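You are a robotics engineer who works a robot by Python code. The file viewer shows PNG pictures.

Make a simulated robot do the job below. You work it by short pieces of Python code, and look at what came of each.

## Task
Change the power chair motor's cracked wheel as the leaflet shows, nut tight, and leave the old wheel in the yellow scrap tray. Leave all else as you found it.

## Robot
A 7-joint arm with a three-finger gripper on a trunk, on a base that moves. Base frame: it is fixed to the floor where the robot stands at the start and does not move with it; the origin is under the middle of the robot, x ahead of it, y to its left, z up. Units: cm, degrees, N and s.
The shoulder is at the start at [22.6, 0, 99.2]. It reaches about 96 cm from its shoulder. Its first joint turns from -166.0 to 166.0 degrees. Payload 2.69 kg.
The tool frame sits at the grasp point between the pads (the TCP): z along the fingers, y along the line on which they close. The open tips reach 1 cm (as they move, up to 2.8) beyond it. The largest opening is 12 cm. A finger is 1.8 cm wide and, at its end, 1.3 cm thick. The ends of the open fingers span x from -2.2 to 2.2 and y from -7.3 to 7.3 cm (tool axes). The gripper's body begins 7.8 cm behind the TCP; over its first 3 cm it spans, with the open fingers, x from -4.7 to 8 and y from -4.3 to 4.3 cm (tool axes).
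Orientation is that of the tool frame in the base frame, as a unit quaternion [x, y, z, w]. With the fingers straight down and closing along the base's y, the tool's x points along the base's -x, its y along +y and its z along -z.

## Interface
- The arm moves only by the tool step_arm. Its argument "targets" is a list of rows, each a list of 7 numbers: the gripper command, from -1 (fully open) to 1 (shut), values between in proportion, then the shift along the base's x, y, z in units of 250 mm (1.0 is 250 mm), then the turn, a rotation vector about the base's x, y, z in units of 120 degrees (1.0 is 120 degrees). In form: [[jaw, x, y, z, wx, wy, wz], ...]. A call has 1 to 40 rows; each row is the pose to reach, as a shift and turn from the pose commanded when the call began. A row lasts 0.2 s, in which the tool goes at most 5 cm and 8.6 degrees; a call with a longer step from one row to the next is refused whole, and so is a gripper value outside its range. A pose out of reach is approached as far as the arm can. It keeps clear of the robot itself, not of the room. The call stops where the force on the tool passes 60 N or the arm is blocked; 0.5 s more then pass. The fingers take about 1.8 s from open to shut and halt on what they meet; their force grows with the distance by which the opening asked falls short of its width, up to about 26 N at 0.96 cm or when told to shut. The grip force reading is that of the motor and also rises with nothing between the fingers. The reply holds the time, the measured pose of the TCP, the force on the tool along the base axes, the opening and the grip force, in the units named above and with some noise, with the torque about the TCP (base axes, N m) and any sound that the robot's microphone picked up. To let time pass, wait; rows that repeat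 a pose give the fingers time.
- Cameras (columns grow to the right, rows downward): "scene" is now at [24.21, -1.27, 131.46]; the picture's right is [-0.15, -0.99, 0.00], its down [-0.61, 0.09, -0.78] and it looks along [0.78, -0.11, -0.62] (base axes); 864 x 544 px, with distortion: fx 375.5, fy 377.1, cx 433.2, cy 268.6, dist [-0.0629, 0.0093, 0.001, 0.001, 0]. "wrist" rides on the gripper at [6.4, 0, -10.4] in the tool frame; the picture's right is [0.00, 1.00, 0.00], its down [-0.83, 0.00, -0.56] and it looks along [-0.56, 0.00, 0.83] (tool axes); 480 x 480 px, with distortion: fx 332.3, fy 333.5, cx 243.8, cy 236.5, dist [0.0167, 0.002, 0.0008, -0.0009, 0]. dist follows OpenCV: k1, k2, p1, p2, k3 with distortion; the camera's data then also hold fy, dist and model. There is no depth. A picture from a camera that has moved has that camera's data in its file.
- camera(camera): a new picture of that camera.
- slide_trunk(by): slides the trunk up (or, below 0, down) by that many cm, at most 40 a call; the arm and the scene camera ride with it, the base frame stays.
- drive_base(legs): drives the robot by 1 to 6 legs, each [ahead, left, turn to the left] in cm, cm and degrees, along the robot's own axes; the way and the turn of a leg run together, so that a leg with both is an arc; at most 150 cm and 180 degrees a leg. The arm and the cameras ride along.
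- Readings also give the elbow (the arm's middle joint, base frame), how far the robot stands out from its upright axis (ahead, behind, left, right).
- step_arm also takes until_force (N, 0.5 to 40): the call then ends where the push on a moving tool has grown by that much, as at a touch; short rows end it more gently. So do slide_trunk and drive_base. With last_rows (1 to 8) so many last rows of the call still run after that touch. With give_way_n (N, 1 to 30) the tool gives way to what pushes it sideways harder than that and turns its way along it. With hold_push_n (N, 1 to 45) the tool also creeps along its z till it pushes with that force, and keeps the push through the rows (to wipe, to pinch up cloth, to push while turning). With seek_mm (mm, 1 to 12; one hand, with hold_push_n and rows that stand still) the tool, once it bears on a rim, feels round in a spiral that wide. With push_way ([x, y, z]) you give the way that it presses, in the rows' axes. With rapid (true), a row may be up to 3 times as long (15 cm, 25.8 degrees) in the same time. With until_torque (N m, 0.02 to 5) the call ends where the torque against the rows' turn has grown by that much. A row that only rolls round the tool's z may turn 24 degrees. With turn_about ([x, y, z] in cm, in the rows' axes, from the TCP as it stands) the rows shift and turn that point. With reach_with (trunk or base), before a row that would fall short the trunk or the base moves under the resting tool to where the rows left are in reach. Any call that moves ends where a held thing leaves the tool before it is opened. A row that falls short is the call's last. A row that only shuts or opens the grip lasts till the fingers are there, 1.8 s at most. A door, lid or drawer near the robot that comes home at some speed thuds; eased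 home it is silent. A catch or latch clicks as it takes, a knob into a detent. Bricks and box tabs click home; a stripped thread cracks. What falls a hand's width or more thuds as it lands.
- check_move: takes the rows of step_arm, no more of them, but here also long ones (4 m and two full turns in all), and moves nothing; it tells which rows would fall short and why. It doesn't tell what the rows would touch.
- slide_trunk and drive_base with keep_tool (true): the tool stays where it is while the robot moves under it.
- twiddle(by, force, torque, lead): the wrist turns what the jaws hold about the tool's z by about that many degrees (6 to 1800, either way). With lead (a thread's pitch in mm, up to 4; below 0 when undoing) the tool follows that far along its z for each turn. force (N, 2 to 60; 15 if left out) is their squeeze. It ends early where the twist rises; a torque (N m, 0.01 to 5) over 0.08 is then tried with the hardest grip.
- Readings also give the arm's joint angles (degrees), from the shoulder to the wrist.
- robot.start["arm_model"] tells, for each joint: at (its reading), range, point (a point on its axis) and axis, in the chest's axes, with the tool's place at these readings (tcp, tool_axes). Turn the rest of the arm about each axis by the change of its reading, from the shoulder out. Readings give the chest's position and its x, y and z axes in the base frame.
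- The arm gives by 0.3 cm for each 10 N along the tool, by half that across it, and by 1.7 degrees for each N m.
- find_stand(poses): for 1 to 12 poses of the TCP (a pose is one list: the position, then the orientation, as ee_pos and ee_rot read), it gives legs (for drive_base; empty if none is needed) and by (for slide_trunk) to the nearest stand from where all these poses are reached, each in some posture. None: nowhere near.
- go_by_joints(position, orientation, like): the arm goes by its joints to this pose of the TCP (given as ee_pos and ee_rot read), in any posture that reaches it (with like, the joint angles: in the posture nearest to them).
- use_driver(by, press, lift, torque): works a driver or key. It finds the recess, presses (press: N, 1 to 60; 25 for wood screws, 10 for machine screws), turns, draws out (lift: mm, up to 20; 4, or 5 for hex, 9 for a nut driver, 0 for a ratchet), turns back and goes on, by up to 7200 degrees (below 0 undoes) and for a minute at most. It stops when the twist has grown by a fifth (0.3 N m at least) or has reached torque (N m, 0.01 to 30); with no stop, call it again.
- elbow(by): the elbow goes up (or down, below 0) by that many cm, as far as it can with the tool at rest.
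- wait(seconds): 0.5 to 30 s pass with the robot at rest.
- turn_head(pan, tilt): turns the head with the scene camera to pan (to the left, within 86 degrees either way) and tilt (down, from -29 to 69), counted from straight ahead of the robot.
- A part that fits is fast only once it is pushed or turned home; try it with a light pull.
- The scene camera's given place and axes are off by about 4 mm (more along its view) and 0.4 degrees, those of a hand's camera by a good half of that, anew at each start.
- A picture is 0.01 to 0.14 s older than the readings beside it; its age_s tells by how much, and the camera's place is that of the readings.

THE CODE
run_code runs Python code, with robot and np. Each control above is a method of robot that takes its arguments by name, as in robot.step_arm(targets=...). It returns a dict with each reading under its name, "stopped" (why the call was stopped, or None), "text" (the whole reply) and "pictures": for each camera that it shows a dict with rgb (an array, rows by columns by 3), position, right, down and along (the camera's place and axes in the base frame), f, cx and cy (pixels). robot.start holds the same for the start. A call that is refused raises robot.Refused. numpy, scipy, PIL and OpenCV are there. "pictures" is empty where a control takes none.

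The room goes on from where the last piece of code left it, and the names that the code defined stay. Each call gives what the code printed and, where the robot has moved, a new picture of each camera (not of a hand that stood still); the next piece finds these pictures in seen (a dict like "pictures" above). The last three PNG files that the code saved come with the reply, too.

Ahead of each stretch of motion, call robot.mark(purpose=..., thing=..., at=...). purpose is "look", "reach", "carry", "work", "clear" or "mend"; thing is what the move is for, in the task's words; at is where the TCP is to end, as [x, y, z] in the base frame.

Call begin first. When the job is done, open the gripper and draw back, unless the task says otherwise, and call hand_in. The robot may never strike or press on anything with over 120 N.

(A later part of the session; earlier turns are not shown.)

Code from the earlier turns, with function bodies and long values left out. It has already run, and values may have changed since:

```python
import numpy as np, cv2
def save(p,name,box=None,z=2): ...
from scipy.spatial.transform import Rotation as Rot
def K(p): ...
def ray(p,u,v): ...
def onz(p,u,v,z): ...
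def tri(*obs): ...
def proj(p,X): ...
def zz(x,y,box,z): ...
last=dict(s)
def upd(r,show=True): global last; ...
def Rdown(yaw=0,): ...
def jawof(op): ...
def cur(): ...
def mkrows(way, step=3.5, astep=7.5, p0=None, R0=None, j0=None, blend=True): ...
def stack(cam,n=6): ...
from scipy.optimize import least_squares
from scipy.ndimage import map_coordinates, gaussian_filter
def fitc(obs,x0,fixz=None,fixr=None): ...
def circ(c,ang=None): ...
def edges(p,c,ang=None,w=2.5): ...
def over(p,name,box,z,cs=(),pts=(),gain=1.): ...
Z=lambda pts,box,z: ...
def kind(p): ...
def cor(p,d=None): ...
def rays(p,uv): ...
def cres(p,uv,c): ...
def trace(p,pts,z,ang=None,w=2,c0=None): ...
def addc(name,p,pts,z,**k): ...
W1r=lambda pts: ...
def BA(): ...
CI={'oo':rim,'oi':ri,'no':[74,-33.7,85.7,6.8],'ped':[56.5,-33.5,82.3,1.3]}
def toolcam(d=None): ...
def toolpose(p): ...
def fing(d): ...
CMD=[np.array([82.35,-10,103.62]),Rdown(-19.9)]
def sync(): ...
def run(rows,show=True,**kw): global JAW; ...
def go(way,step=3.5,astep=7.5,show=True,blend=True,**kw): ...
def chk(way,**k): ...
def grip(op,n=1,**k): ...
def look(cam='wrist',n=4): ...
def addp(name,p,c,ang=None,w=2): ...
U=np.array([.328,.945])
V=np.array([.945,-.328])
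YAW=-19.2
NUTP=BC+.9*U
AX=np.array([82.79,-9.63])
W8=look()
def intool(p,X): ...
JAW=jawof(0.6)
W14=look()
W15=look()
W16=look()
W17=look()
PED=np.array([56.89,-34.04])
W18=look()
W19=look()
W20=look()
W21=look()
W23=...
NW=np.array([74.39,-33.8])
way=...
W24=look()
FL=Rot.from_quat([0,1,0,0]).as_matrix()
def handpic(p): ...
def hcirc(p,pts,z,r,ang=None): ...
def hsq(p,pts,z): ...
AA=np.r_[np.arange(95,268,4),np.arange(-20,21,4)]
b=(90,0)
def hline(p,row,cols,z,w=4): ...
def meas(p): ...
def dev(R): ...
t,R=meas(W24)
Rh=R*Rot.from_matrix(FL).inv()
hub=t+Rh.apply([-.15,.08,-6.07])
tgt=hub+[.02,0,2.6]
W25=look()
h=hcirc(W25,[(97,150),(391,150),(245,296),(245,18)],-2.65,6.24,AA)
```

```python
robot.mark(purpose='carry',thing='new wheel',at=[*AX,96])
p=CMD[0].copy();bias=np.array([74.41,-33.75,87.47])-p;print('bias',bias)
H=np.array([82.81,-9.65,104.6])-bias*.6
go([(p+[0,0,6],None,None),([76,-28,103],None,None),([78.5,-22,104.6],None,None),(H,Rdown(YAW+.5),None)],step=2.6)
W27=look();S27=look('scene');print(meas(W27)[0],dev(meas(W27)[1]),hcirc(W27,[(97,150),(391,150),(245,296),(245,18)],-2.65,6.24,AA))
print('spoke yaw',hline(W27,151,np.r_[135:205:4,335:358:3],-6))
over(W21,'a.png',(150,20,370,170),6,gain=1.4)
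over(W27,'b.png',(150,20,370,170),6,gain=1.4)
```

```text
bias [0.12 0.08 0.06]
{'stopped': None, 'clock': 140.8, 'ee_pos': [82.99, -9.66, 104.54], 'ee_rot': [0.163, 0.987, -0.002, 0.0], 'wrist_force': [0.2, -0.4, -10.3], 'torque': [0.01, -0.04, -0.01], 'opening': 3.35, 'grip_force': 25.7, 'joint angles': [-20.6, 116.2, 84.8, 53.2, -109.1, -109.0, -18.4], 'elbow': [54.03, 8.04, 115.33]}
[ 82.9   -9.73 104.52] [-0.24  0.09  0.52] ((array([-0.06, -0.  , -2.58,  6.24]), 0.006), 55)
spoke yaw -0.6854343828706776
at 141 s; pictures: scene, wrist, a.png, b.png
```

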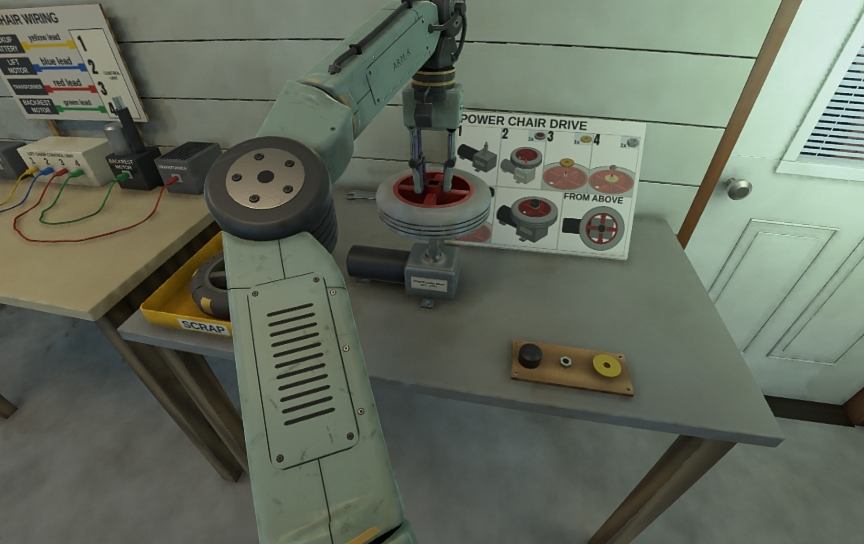

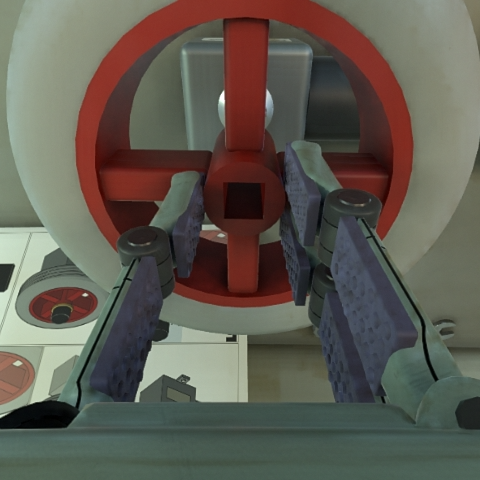

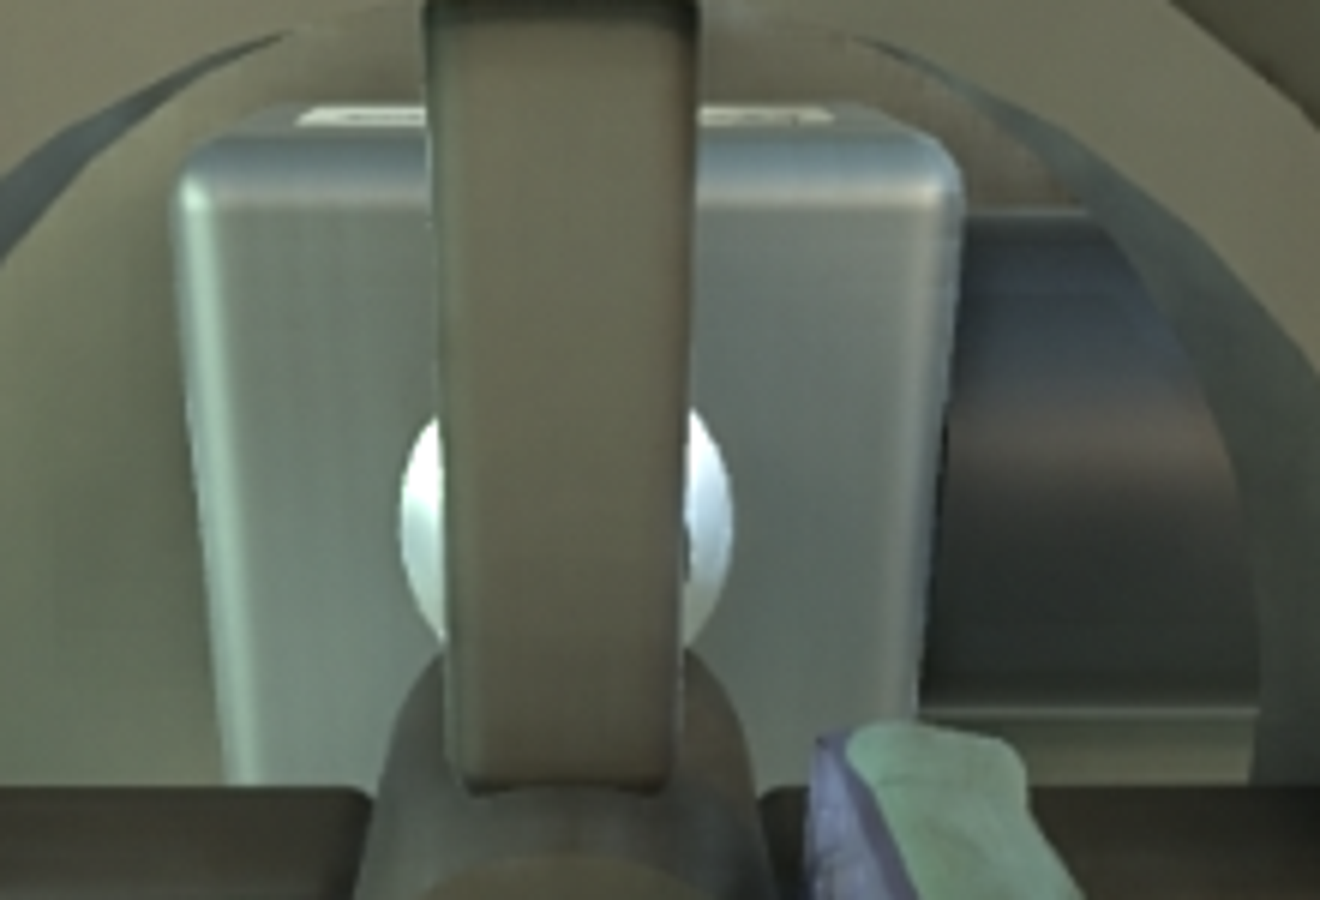

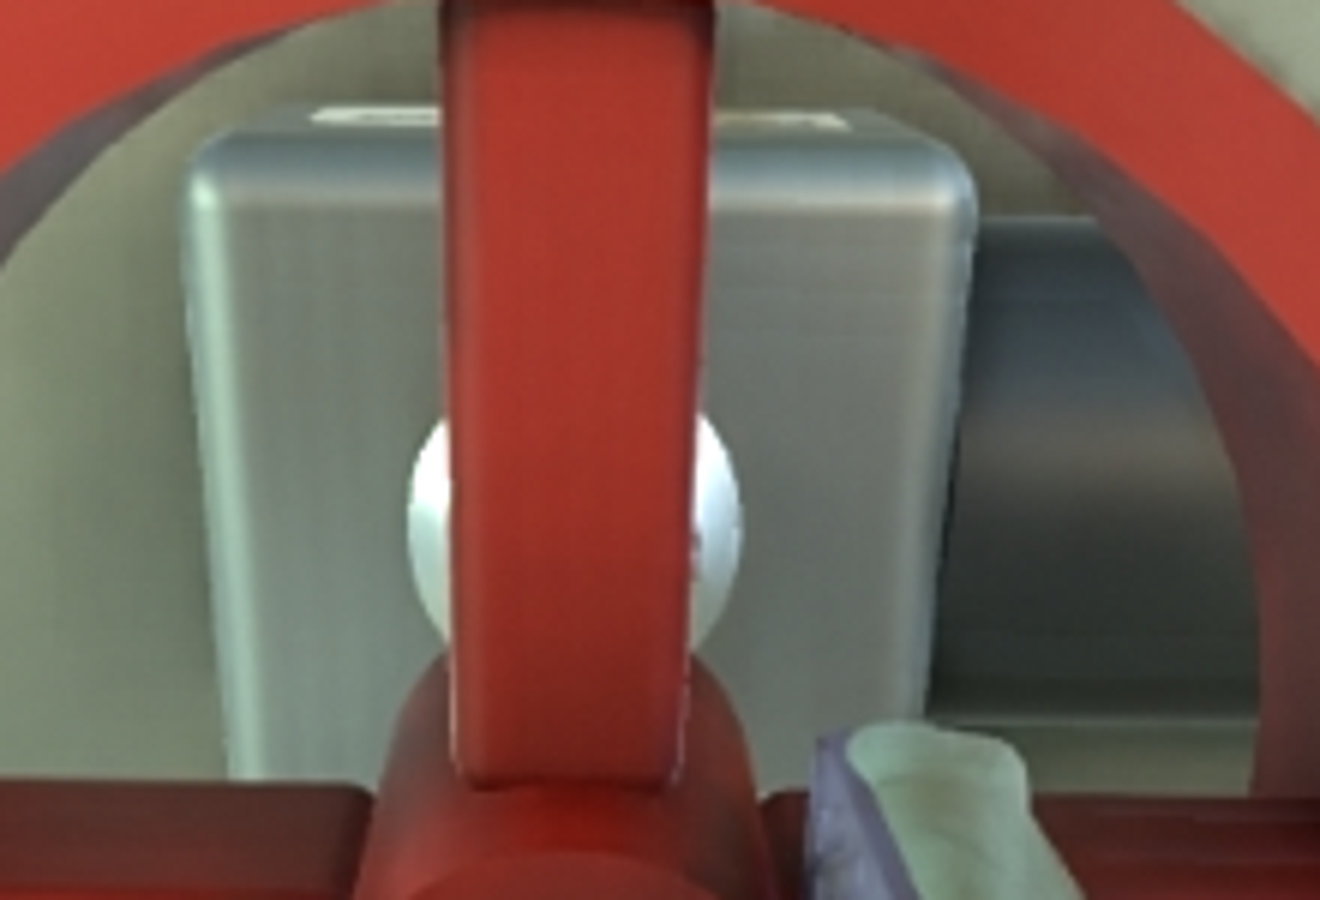

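```python
p=CMD[0].copy();p[:2]+=.075*U
Rw=Rdown(YAW+.8);zb=104.52-p[2]
go([([*p[:2],103.8],Rw,None),([*p[:2],96.6-zb],None,None)],step=.5,until_force=7)
if not last['stopped']: go([([*p[:2],95.3-zb],None,None)],step=.2,until_force=13)
W28=look();S28=look('scene');print(meas(W28)[0],dev(meas(W28)[1]),hcirc(W28,[(97,150),(391,150),(245,296),(245,18)],-2.65,6.24,AA))
over(W28,'a.png',(150,110,340,300),4,gain=1.4)
over(S28,'b.png',(365,170,505,320),7,gain=1.6)
```

```text
{'stopped': "stopped in row 18: the force on the tool changed by as much as was asked; the commanded pose now lies on the row's line, as far along as the tool got", 'clock': 144.9, 'ee_pos': [82.85, -9.53, 97.02], 'ee_rot': [0.16, 0.987, -0.001, -0.004], 'wrist_force': [-1.9, 0.2, -10.9], 'torque': [0.01, 0.04, -0.04], 'opening': 3.35, 'grip_force': 25.9, 'joint angles': [-25.1, 110.4, 85.9, 64.0, -107.2, -102.5, -23.1], 'elbow': [54.35, 11.31, 112.08]}
[82.89 -9.58 96.97] [-0.04  0.41  0.84] ((array([-0.07, -0.  , -2.62,  6.24]), 0.01), 49)
at 145 s; pictures: scene, wrist, a.png, b.png
```

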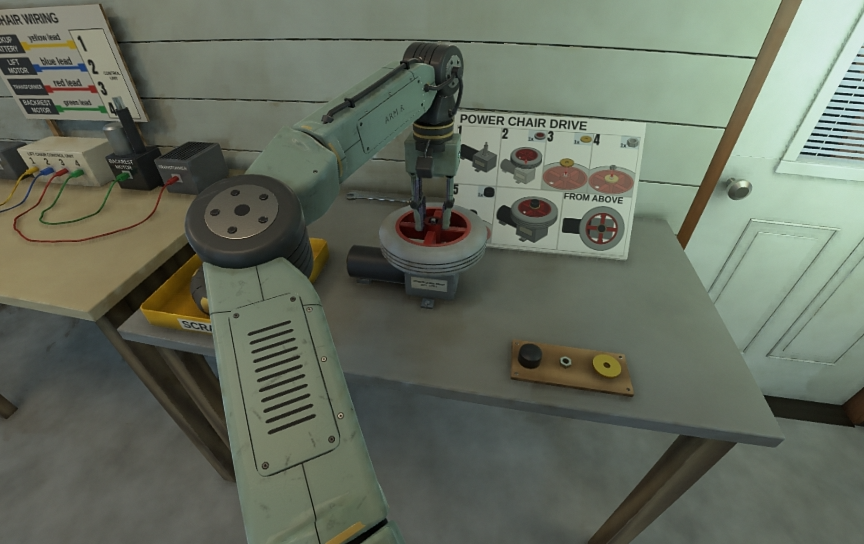

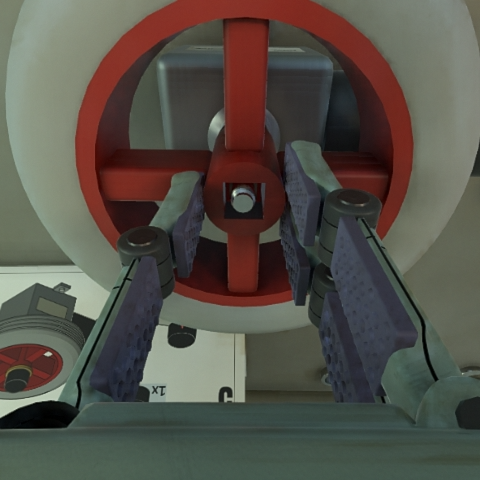

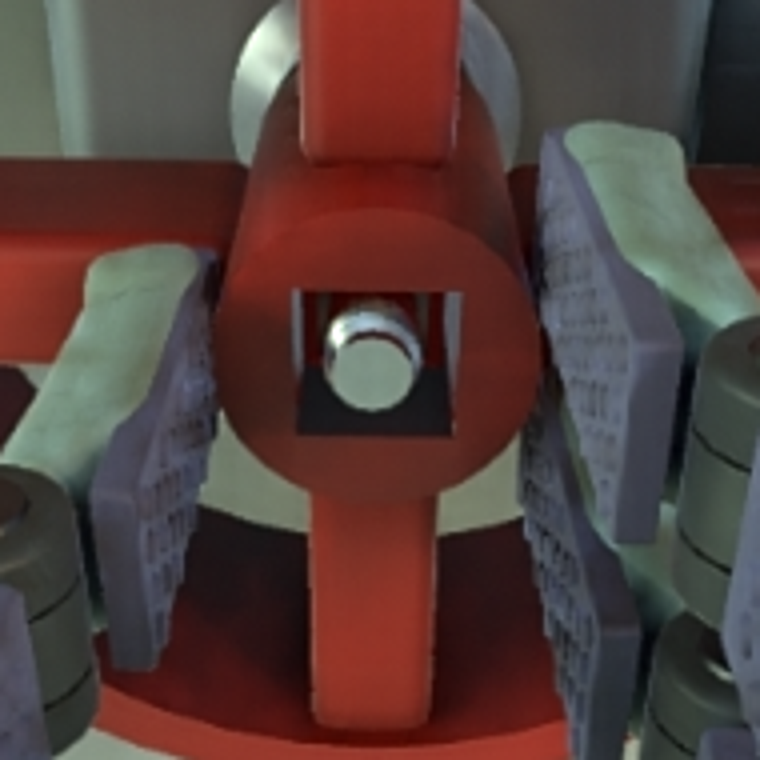

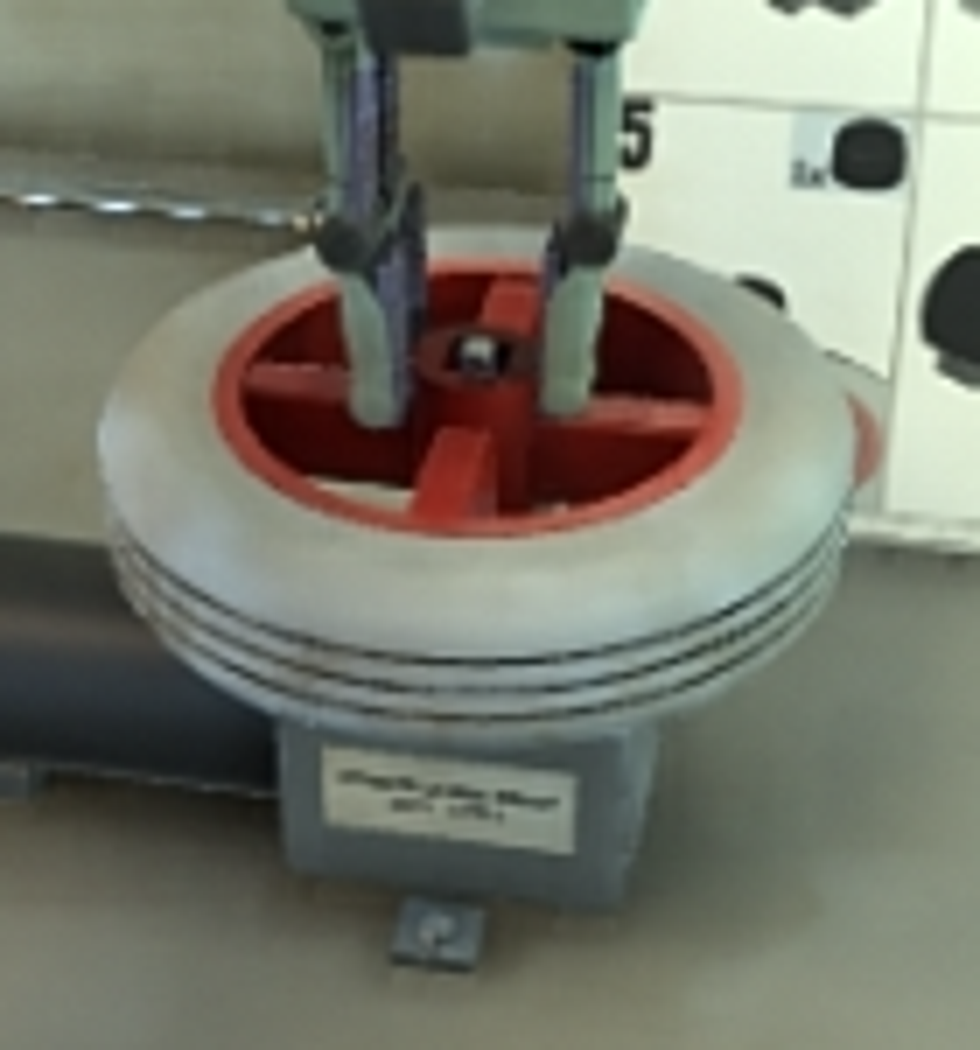

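```python
t,R=meas(W28);CMD[0]=t;CMD[1]=R
go([([82.81,-9.63,96.7],Rw,None),([82.81,-9.63,95.3],None,None)],step=.2,until_force=14)
W29=look();S29=look('scene');t,R=meas(W29);h=hcirc(W29,[(97,150),(391,150),(245,296),(245,18)],-2.65,6.24,AA);print(t,dev(R),h,'rim z',t[2]+h[0][0][2])
over(W29,'a.png',(150,110,340,300),4,gain=1.4)
```

```text
{'stopped': None, 'clock': 147.2, 'ee_pos': [82.91, -9.6, 95.96], 'ee_rot': [0.16, 0.987, -0.002, 0.004], 'wrist_force': [1.1, -0.1, 1.4], 'torque': [-0.06, 0.08, -0.02], 'opening': 3.35, 'grip_force': 26.0, 'joint angles': [-26.1, 109.4, 85.6, 66.3, -106.2, -101.0, -24.1], 'elbow': [54.73, 11.63, 111.2]}
[82.91 -9.63 95.97] [-0.33 -0.44  0.79] ((array([-0.07, -0.01, -2.62,  6.24]), 0.01), 50) rim z 93.34863868976907
at 147 s; pictures: scene, wrist, a.png
```

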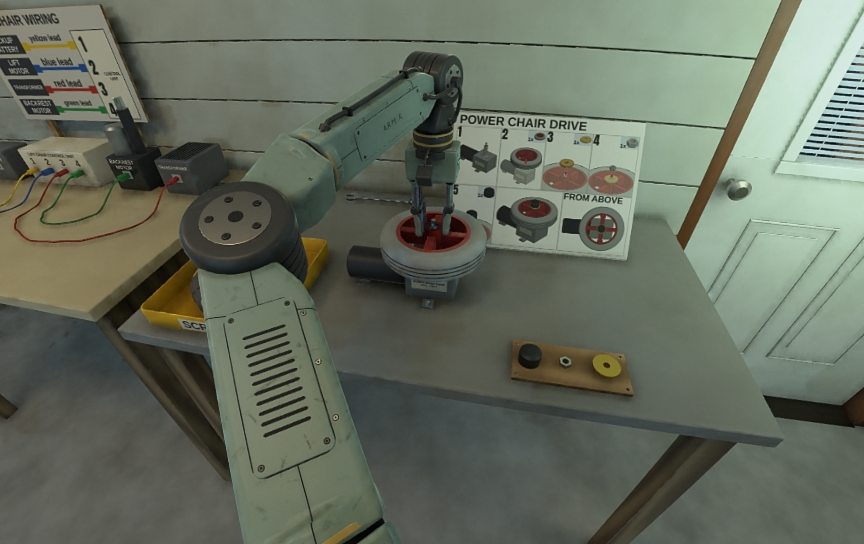

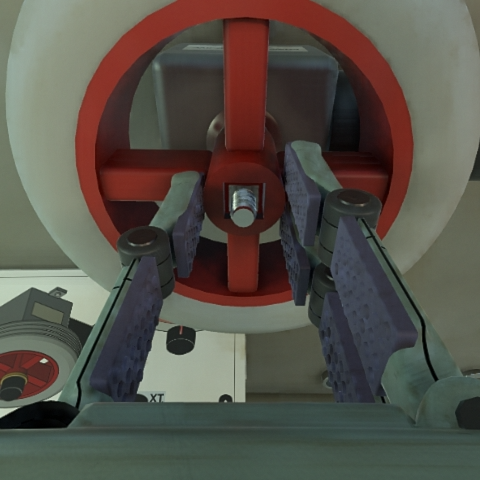

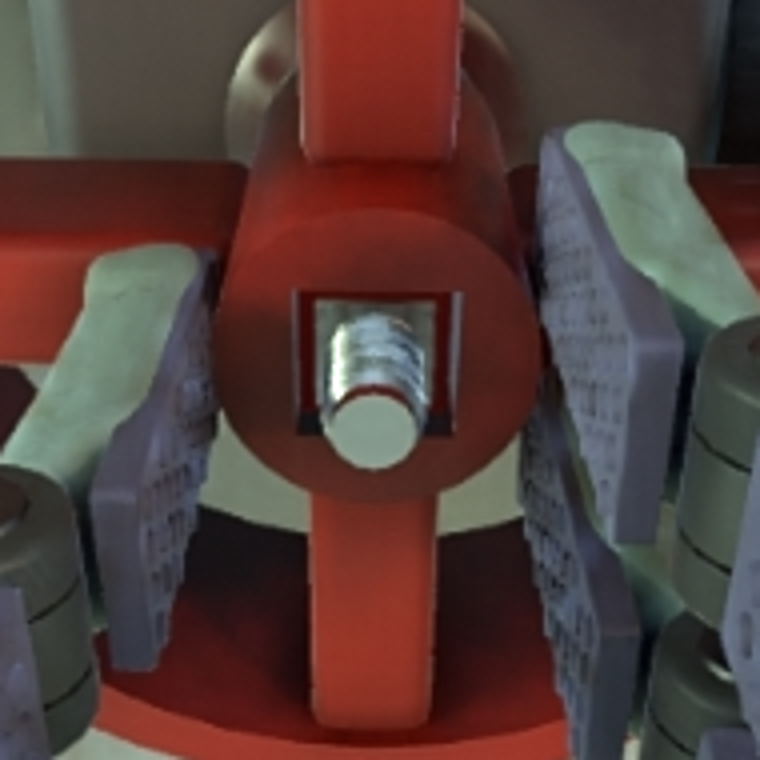

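```python
robot.mark(purpose='clear',thing='new wheel',at=[*AX,101])
grip(5.4)
W30=look();t2,R2=meas(W30);CMD[0]=(t+t2)/2;CMD[1]=R2;print(t2,dev(R2))
robot.mark(purpose='reach',thing='washer',at=[*PED,83.8])
go([([*AX,101],Rdown(YAW),None),([76,-16,101.5],None,None),([67,-24.5,99.5],None,jawof(5.6)),([*(PED+[1,1]),91],None,None),([*PED,86.2],None,None)],step=3.2)
W31=look();t,R=meas(W31);print(t,dev(R))
def hc(p,z,r,ang=None,c=(0,0),w=4):
    H=handpic(p);c=np.array([*c,z,r],float)
    for ww in (w,w/2,1.5,1.2):
        E=edges(H,c,ang,ww);c,e=fitc([(H,E)],c,fixr=r)
    return c,e,len(E)
print('ref',hc(W15,-1.87,2.21),hc(W17,-1.87,2.21),hc(W18,-1.87,2.21))
h=hc(W31,81.9-t[2],2.21,w=6);print(h)
over(handpic(W31),'a.png',(150,80,340,270),5,cs=[h[0]],gain=1.4)
```

```text
{'stopped': None, 'clock': 149.3, 'ee_pos': [82.77, -9.69, 96.14], 'ee_rot': [0.161, 0.987, -0.003, 0.003], 'wrist_force': [0.4, -0.4, -0.1], 'torque': [0.0, 0.05, 0.02], 'opening': 5.4, 'grip_force': 0.1, 'joint angles': [-26.1, 109.3, 85.4, 66.4, -106.1, -101.2, -24.2], 'elbow': [54.73, 11.63, 111.2]}
[82.81 -9.64 96.05] [-0.31 -0.3   0.75]
{'stopped': None, 'clock': 153.2, 'ee_pos': [56.64, -34.02, 85.71], 'ee_rot': [0.165, 0.986, 0.004, 0.003], 'wrist_force': [0.0, -0.3, 0.3], 'torque': [0.01, 0.0, -0.01], 'opening': 5.4, 'grip_force': 0.1, 'joint angles': [-9.2, 106.7, 87.7, 105.5, -106.3, -88.0, -77.4], 'elbow': [57.59, 2.13, 109.59]}
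[ 56.67 -34.    85.71] [ 0.33 -0.45  0.26]
ref (array([-0.04,  0.01, -1.78,  2.21]), 0.004, 70) (array([-0.04,  0.04, -1.78,  2.21]), 0.003, 70) (array([-0.05,  0.04, -1.75,  2.21]), 0.006, 69)
(array([ 0.13,  0.03, -3.6 ,  2.21]), 0.006, 72)
at 153 s; pictures: scene, wrist, a.png
```

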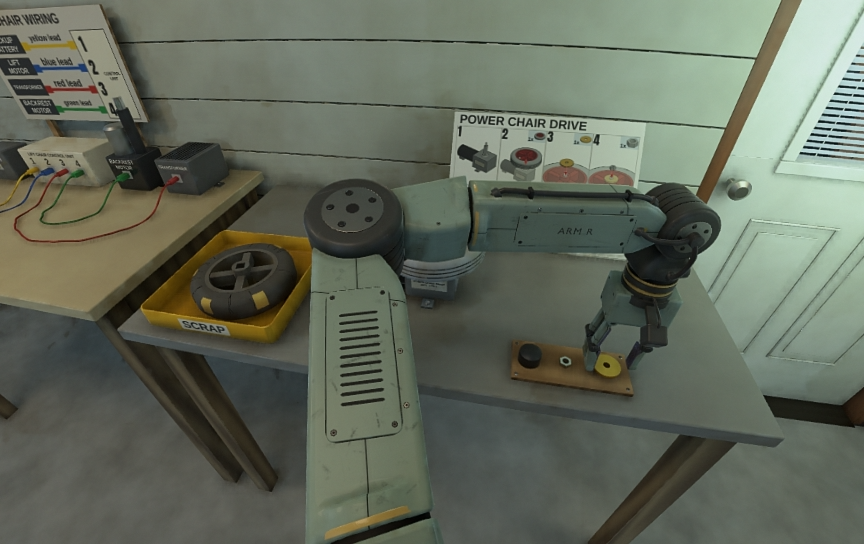

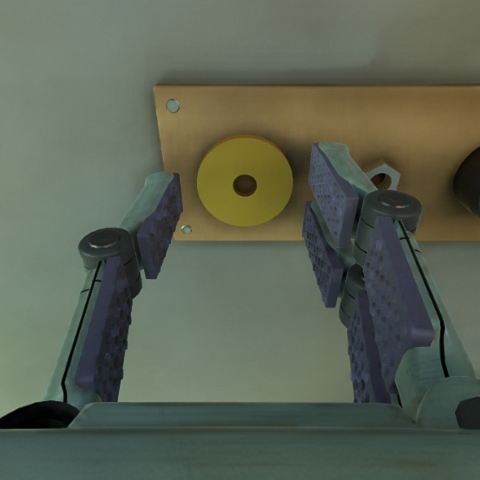

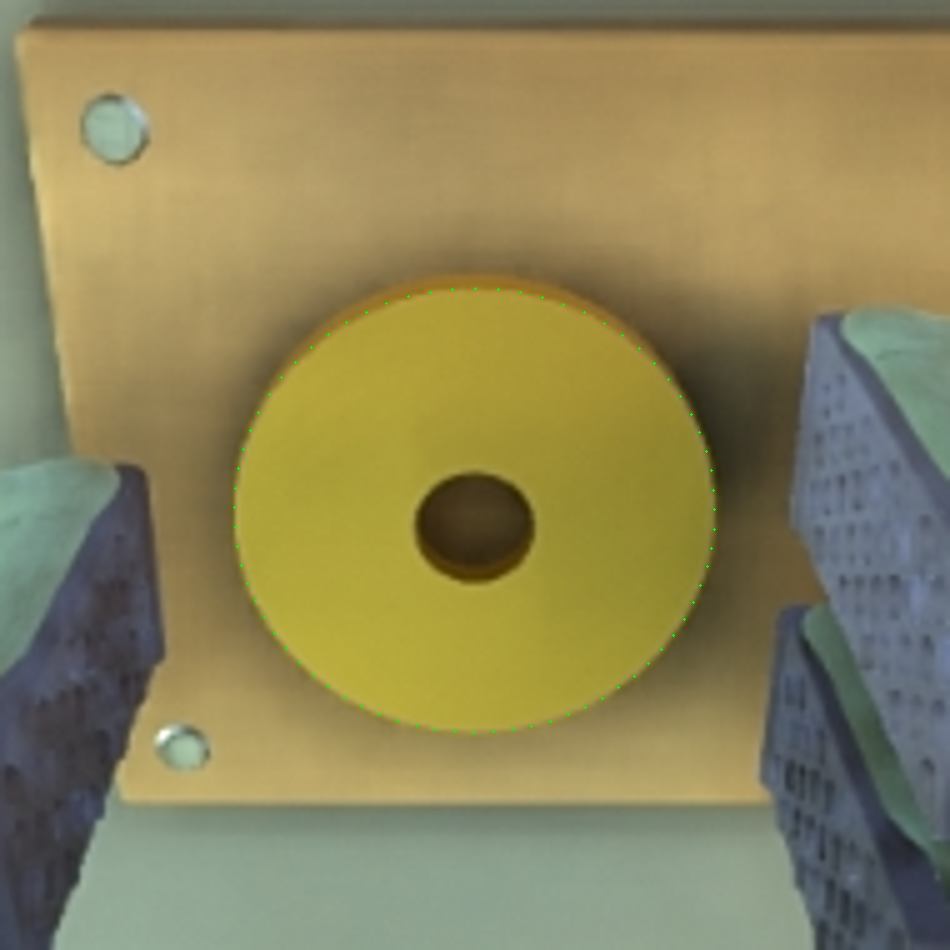

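```python
def hv(x,y,z): return np.r_[x*V+y*U,z]
CMD[0]=t;CMD[1]=Rot.from_rotvec([.12,-.3,.2],degrees=True)*Rdown(YAW)
go([(t+hv(.16,0,-1.76),Rdown(YAW),None)],step=.8,until_force=4)
W32=look();h=hc(W32,-1.85,2.21);print(meas(W32)[0],dev(meas(W32)[1]),h)
if np.hypot(*h[0][:2])<.18 and -2.1<h[0][2]:
    grip(3.7,2);W33=look();t,R=meas(W33);print(t,dev(R),hc(W33,-1.85,2.21));CMD[0]=(t+meas(W32)[0])/2
    robot.mark(purpose='carry',thing='washer',at=[*AX,96.5])
    go([([*PED,90],None,None),([67,-24.5,100],None,None),([*(AX-[1.5,1]),101.2],None,None),([*AX,100],None,None),([*AX,98.7],None,None)],step=3)
    W34=look();t,R=meas(W34);print(t,dev(R))
    print('washer',hc(W34,-1.85,2.21),'rim',hc(W34,93.37-t[2],6.24,AA,w=6))
    print('ref rim',hc(W17,93.37-99.75,6.24,AA,w=5),hc(W16,93.37-96.5,6.24,AA,w=5))
```

```text
{'stopped': None, 'clock': 154.5, 'ee_pos': [56.83, -34.1, 83.95], 'ee_rot': [0.165, 0.986, 0.002, -0.002], 'wrist_force': [-0.5, -0.5, 0.0], 'torque': [-0.01, 0.04, -0.03], 'opening': 5.4, 'grip_force': 0.1, 'joint angles': [-9.0, 105.1, 89.1, 105.5, -104.9, -87.1, -77.2], 'elbow': [57.3, 1.54, 108.85]}
[ 56.9  -34.16  83.91] [0.29 0.18 0.2 ] (array([-0.07,  0.01, -1.85,  2.21]), 0.005, 69)
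{'stopped': None, 'clock': 155.5, 'ee_pos': [56.82, -34.1, 83.96], 'ee_rot': [0.169, 0.986, 0.002, -0.001], 'wrist_force': [-0.5, -0.1, 0.1], 'torque': [0.03, 0.02, 0.0], 'opening': 4.28, 'grip_force': 13.2, 'joint angles': [-9.0, 105.0, 89.1, 105.5, -104.9, -87.2, -76.7], 'elbow': [57.54, 1.93, 108.41]}
[ 56.77 -34.09  83.92] [ 0.2   0.12 -0.28] (array([-0.08,  0.04, -1.84,  2.21]), 0.005, 62)
{'stopped': None, 'clock': 159.5, 'ee_pos': [83.09, -9.61, 98.62], 'ee_rot': [0.169, 0.986, 0.003, -0.001], 'wrist_force': [0.6, 0.7, -1.6], 'torque': [0.0, 0.01, 0.0], 'opening': 4.28, 'grip_force': 13.1, 'joint angles': [-23.8, 109.2, 81.6, 62.0, -103.4, -106.3, -22.0], 'elbow': [54.93, 10.81, 111.5]}
[82.98 -9.62 98.59] [ 0.31  0.06 -0.19]
washer (array([-0.07,  0.04, -1.84,  2.21]), 0.006, 68) rim (array([-0.1 , -0.1 , -5.23,  6.24]), 0.006, 55)
ref rim (array([-0.08,  0.11, -6.35,  6.24]), 0.007, 55) (array([-0.07,  0.03, -3.06,  6.24]), 0.005, 55)
at 160 s; pictures: scene, wrist
```

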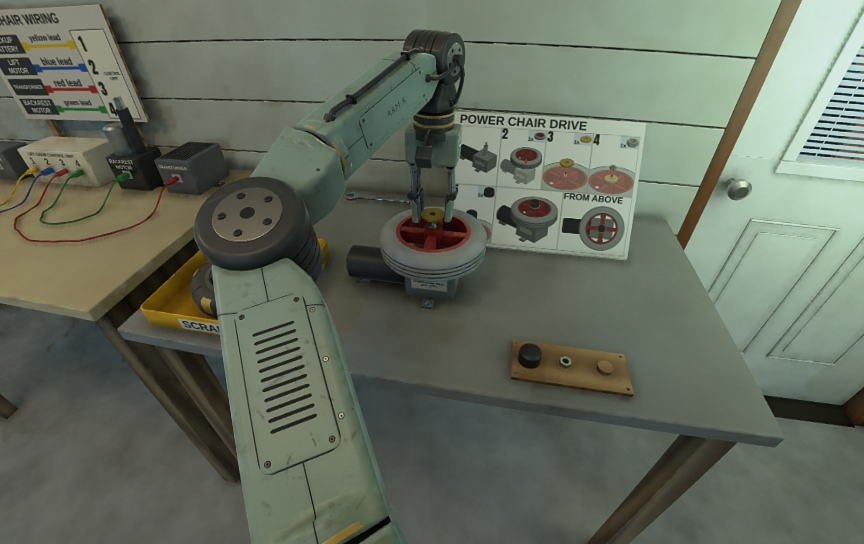

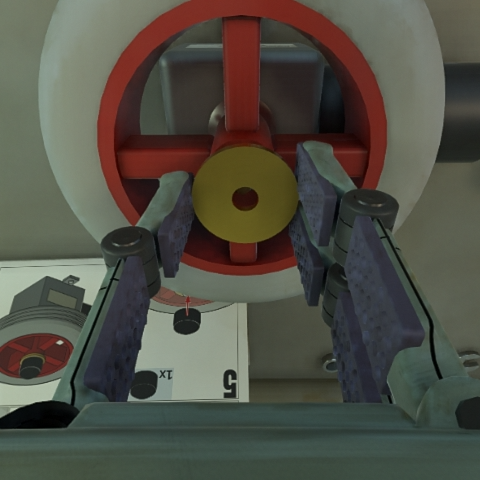

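```python
p=CMD[0]+hv(-.01,-.13,0)
go([(p+[0,0,-.45],None,None),(p+[0,0,-2.55],None,None)],step=.2,until_force=3)
W35=look();t,R=meas(W35);print(t,dev(R))
print('washer',hc(W35,-1.85,2.21),'rim',hc(W35,93.37-t[2],6.24,AA,w=6))
over(W35,'a.png',(150,110,340,300),4,gain=1.5)
```

```text
{'stopped': "stopped in row 15: the force on the tool changed by as much as was asked; the commanded pose now lies on the row's line, as far along as the tool got", 'clock': 162.9, 'ee_pos': [82.9, -9.55, 96.6], 'ee_rot': [0.169, 0.986, 0.002, -0.001], 'wrist_force': [0.5, -0.9, 0.9], 'torque': [0.01, -0.03, 0.01], 'opening': 4.28, 'grip_force': 13.1, 'joint angles': [-24.9, 107.2, 81.6, 64.8, -102.3, -104.8, -23.3], 'elbow': [54.94, 11.41, 110.53]}
[82.92 -9.57 96.59] [ 0.29  0.09 -0.23]
washer (array([-0.06,  0.04, -1.85,  2.21]), 0.005, 62) rim (array([-0.05,  0.03, -3.12,  6.24]), 0.004, 55)
at 163 s; pictures: scene, wrist, a.png
```

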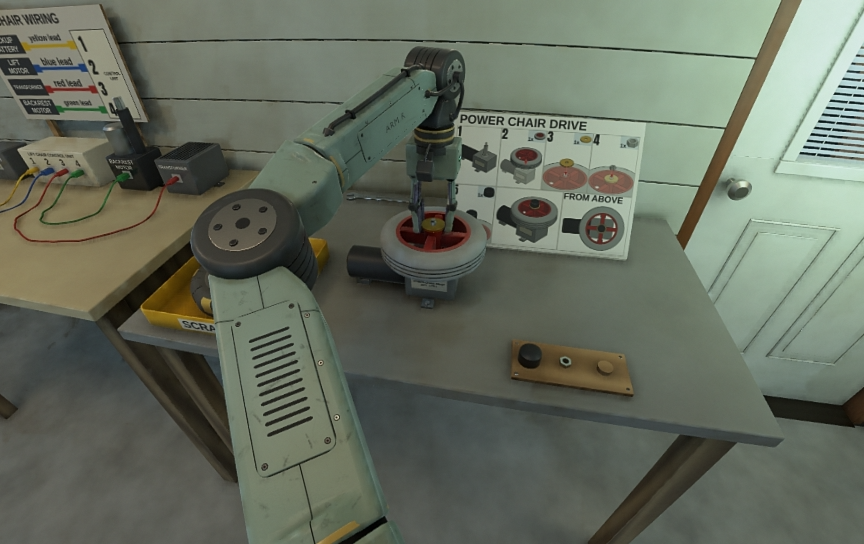

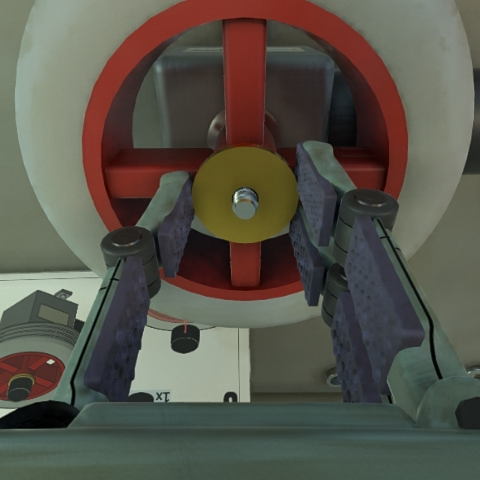

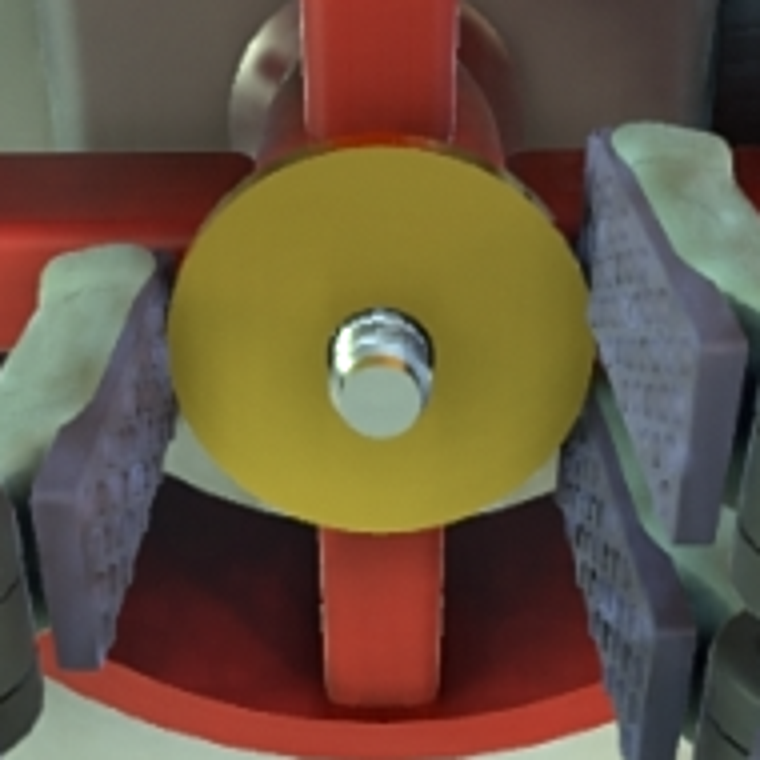

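```python
CMD[0]=np.array([82.86,-9.66,96.55]);CMD[1]=Rot.from_rotvec([.25,.08,-.1],degrees=True)*Rdown(YAW)
robot.mark(purpose='clear',thing='washer',at=[*AX,101])
grip(5.4,show=False)
robot.mark(purpose='reach',thing='nut',at=[*NUTP,83.75])
go([([*AX,101],Rdown(YAW),None),([76.5,-14.5,101.5],None,jawof(4.5)),([68,-21,99.5],None,jawof(3.2)),([*(NUTP+[1,.8]),91],None,jawof(3)),([*NUTP,85.8],None,None)],step=3.2)
W36=look();t,R=meas(W36);print(t,dev(R))
over(W36,'a.png',(195,130,295,230),10,gain=1.5)
```

```text
{'stopped': None, 'clock': 167.3, 'ee_pos': [59.03, -28.0, 85.76], 'ee_rot': [0.165, 0.986, -0.004, -0.001], 'wrist_force': [0.2, 0.7, 0.4], 'torque': [0.03, 0.03, 0.01], 'opening': 2.99, 'grip_force': 0.1, 'joint angles': [-19.2, 104.2, 84.7, 110.1, -105.2, -89.7, -72.6], 'elbow': [56.51, 7.99, 108.34]}
[ 58.98 -28.05  85.78] [-0.36  0.16  0.24]
at 167 s; pictures: scene, wrist, a.png
```

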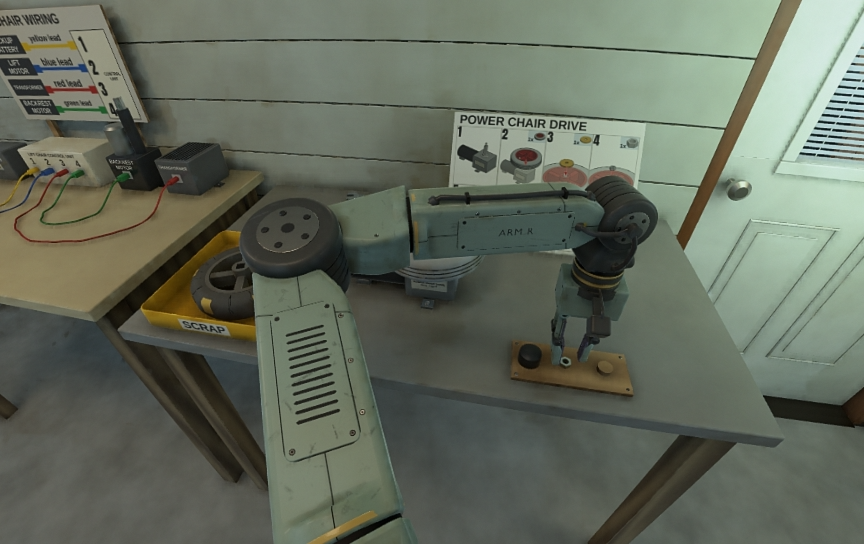

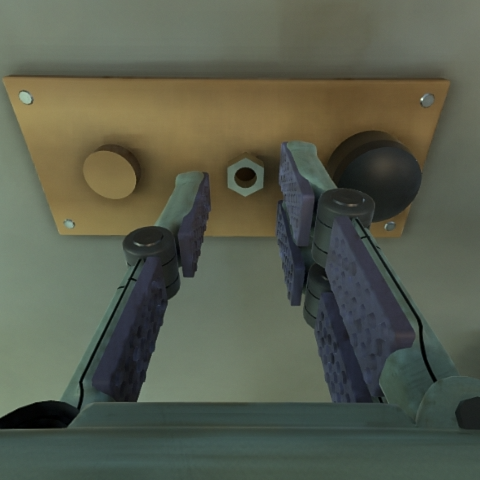

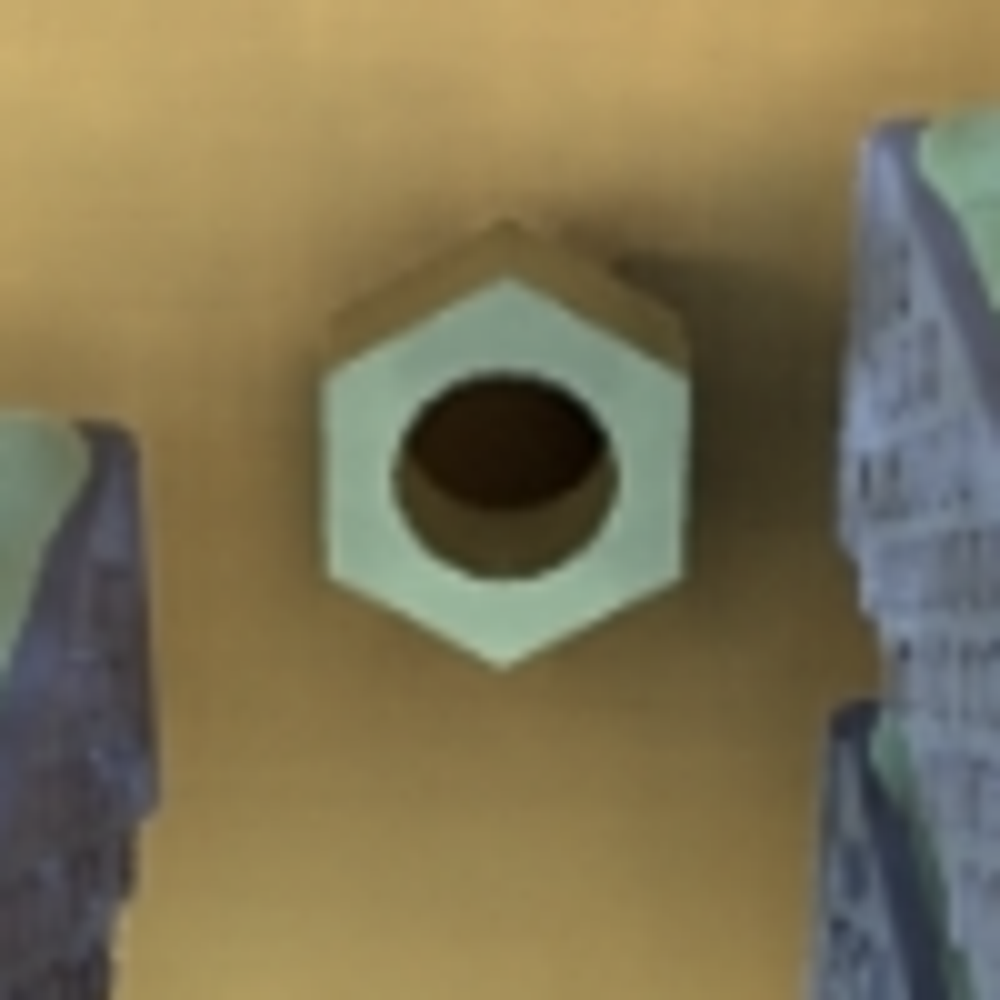

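```python
def hnut(p,z,c=(0,0),yaw=0,fixz=False):
    H=handpic(p);im=gaussian_filter(np.asarray(p['rgb'],float),(.6,.6,0));x=np.array([*c,z,yaw],float)
    for w in(3,2,1.3):
        obs=[]
        for k in range(6):
            a=np.radians(x[3]+30+60*k);n=np.array([np.cos(a),np.sin(a),0]);tg=np.array([-n[1],n[0],0])
            for s_ in np.linspace(-.33,.33,6):
                X=x[:3]+.85*n+s_*tg;u,v=proj(H,[X,X+.02*n]);d=(v-u)/np.linalg.norm(v-u);tt=np.arange(-w,w,.1);P_=u+tt[:,None]*d
                pr=np.stack([map_coordinates(im[...,j],[P_[:,1],P_[:,0]],order=3,prefilter=False) for j in range(3)],1)
                i=np.linalg.norm(np.gradient(pr,axis=0),axis=1).argmax()
                if 0<i<len(tt)-1: obs.append((k,P_[i]))
        ks=np.array([k for k,_ in obs]);D=rays(H,[q for _,q in obs]);o=H['position']
        def f(y):
            X=o+D*((y[2]-o[2])/D[:,2])[:,None];a=np.radians(y[3]+30+60*ks)
            return np.r_[(X[:,0]-y[0])*np.cos(a)+(X[:,1]-y[1])*np.sin(a)-.85,(y[2]-z)*(10 if fixz else 1e-3)]
        x=least_squares(f,x,loss='soft_l1',f_scale=.01).x
    return x
print('ref',hnut(W8,-2.1),hnut(W14,-2.2));n=hnut(W36,-4.15);print(n)
ped=hc(W36,-4.05,1.2,c=(-.05,-6.4),w=4);print(ped,hc(W14,-2.15,1.2,c=(0,-6.4),w=4))
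n=hnut(W36,-4.17,fixz=True);print(n)
go([(CMD[0]+hv(n[0]+.02,n[1]-.02,-2.0),Rot.from_rotvec([.15,-.08,-.2],degrees=True)*CMD[1],None)],step=.8,until_force=4)
W37=look();t,R=meas(W37);n=hnut(W37,-2.17,fixz=True);print(t,dev(R),hnut(W37,-2.17),n)
if np.hypot(*n[:2])<.1:
    grip(.7,2);W38=look();t,R=meas(W38);print(t,dev(R),hnut(W38,-2.17,fixz=True))
    over(W38,'a.png',(175,120,315,260),6,pts=[toolpose(W38)[0]+toolpose(W38)[1].apply([0,0,2.15])],gain=1.5)
```

```text
ref [-0.08 -0.04 -1.99 -0.03] [ 0.   -0.01 -2.04 -0.4 ]
[-0.05  0.05 -4.06 -0.59]
(array([-0.12, -6.28, -4.05,  1.2 ]), 0.003, 72) (array([-0.04, -6.34, -2.03,  1.2 ]), 0.003, 72)
[-0.    0.05 -4.17 -0.75]
{'stopped': None, 'clock': 168.7, 'ee_pos': [58.89, -28.03, 83.73], 'ee_rot': [0.169, 0.986, 0.002, -0.001], 'wrist_force': [-0.5, 0.6, -0.1], 'torque': [0.03, 0.01, -0.04], 'opening': 2.99, 'grip_force': 0.1, 'joint angles': [-18.9, 102.7, 86.6, 110.7, -103.2, -88.9, -72.5], 'elbow': [57.13, 8.0, 107.35]}
[ 58.99 -28.03  83.76] [ 0.16  0.1  -0.26] [-0.04 -0.06 -2.02  0.62] [ 0.04 -0.06 -2.17  0.73]
{'stopped': None, 'clock': 169.7, 'ee_pos': [58.89, -28.03, 83.73], 'ee_rot': [0.169, 0.986, 0.002, -0.001], 'wrist_force': [0.0, -0.5, 0.0], 'torque': [0.01, -0.01, -0.03], 'opening': 1.75, 'grip_force': 24.3, 'joint angles': [-18.9, 102.7, 86.6, 110.7, -103.2, -88.9, -72.5], 'elbow': [57.13, 8.0, 107.35]}
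[ 58.99 -28.02  83.77] [ 0.16  0.1  -0.26] [ 0.04 -0.01 -2.17  0.19]
at 170 s; pictures: scene, wrist, a.png
```

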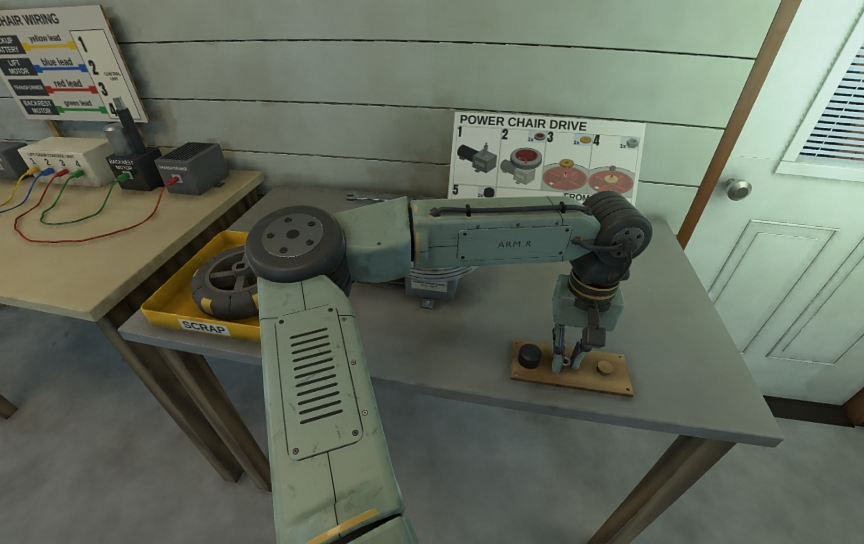

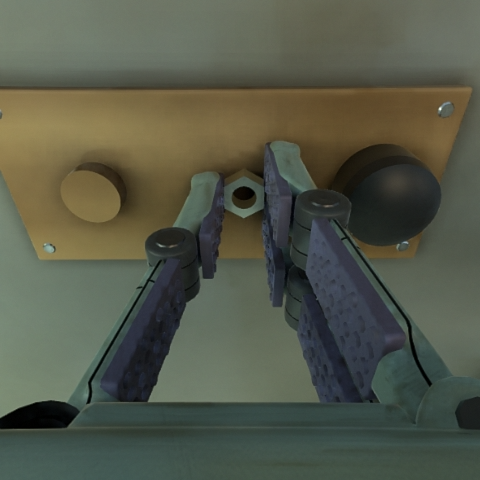

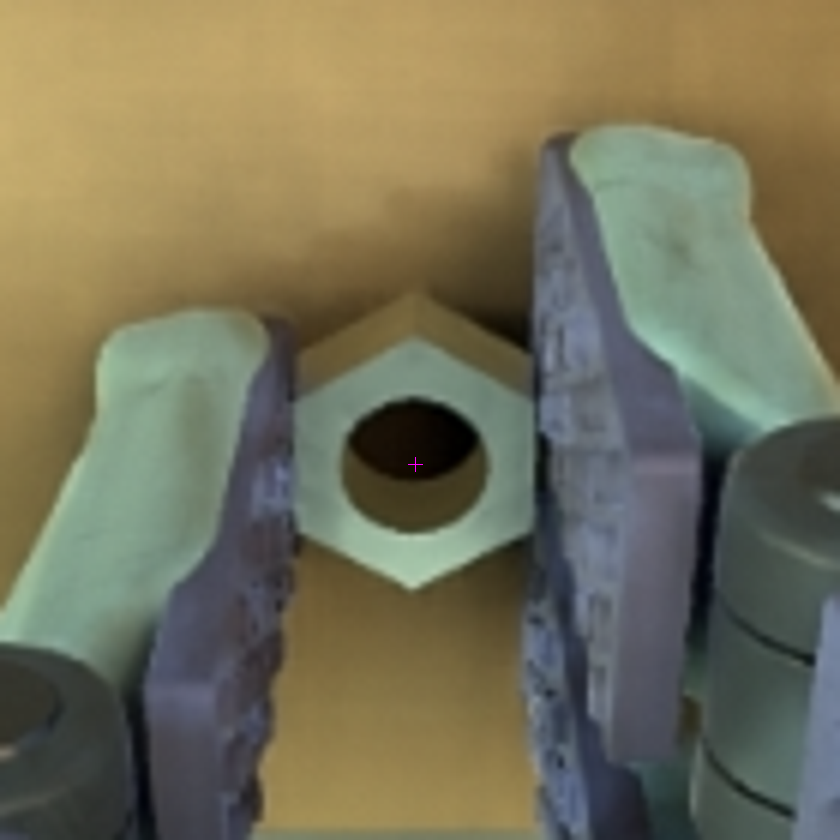

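```python
CMD[1]=Rot.from_rotvec([.1,.08,-.1],degrees=True)*Rdown(YAW);print(CMD[0])
Y2=70.8
way=[([*NUTP,90],Rdown(-8),None),([68,-21,100.5],Rdown(25),None),([*(AX-[1.5,1]),101.8],Rdown(62),None),([*AX,100.7],Rdown(Y2),None),([*AX,99.5],None,None)]
chk(way)
robot.mark(purpose='carry',thing='nut',at=[*AX,98.4])
go(way,step=3)
W39=look();t,R=meas(W39)
def tilt(R): return np.degrees(np.cross([0,0,-1],R.apply([0,0,1])))[:2]
print(t,tilt(R),'nut',hnut(W39,-2.05,fixz=True))
print('washer',hc(W39,94.68-t[2],2.21,np.arange(110,235,4),w=5),'rim',hc(W39,93.37-t[2],6.24,AA,w=6))
over(W39,'a.png',(175,100,315,240),7,gain=1.5)
```

```text
[ 59.02 -27.97  83.8 ]
every row is in reach
{'stopped': None, 'clock': 173.7, 'ee_pos': [82.75, -9.59, 99.48], 'ee_rot': [-0.577, 0.817, -0.002, 0.002], 'wrist_force': [-0.5, 0.4, 0.3], 'torque': [0.02, 0.01, -0.02], 'opening': 1.75, 'grip_force': 24.3, 'joint angles': [-24.6, 112.6, 85.7, 62.3, -108.3, -103.6, -111.2], 'elbow': [54.39, 10.63, 112.94]}
[82.71 -9.59 99.46] [-0.05 -0.33] nut [-0.02 -0.02 -2.05  1.29]
washer (array([ 0.1 , -0.02, -4.93,  2.21]), 0.004, 30) rim (array([ 0.02, -0.04, -6.  ,  6.24]), 0.005, 52)
at 174 s; pictures: scene, wrist, a.png
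```

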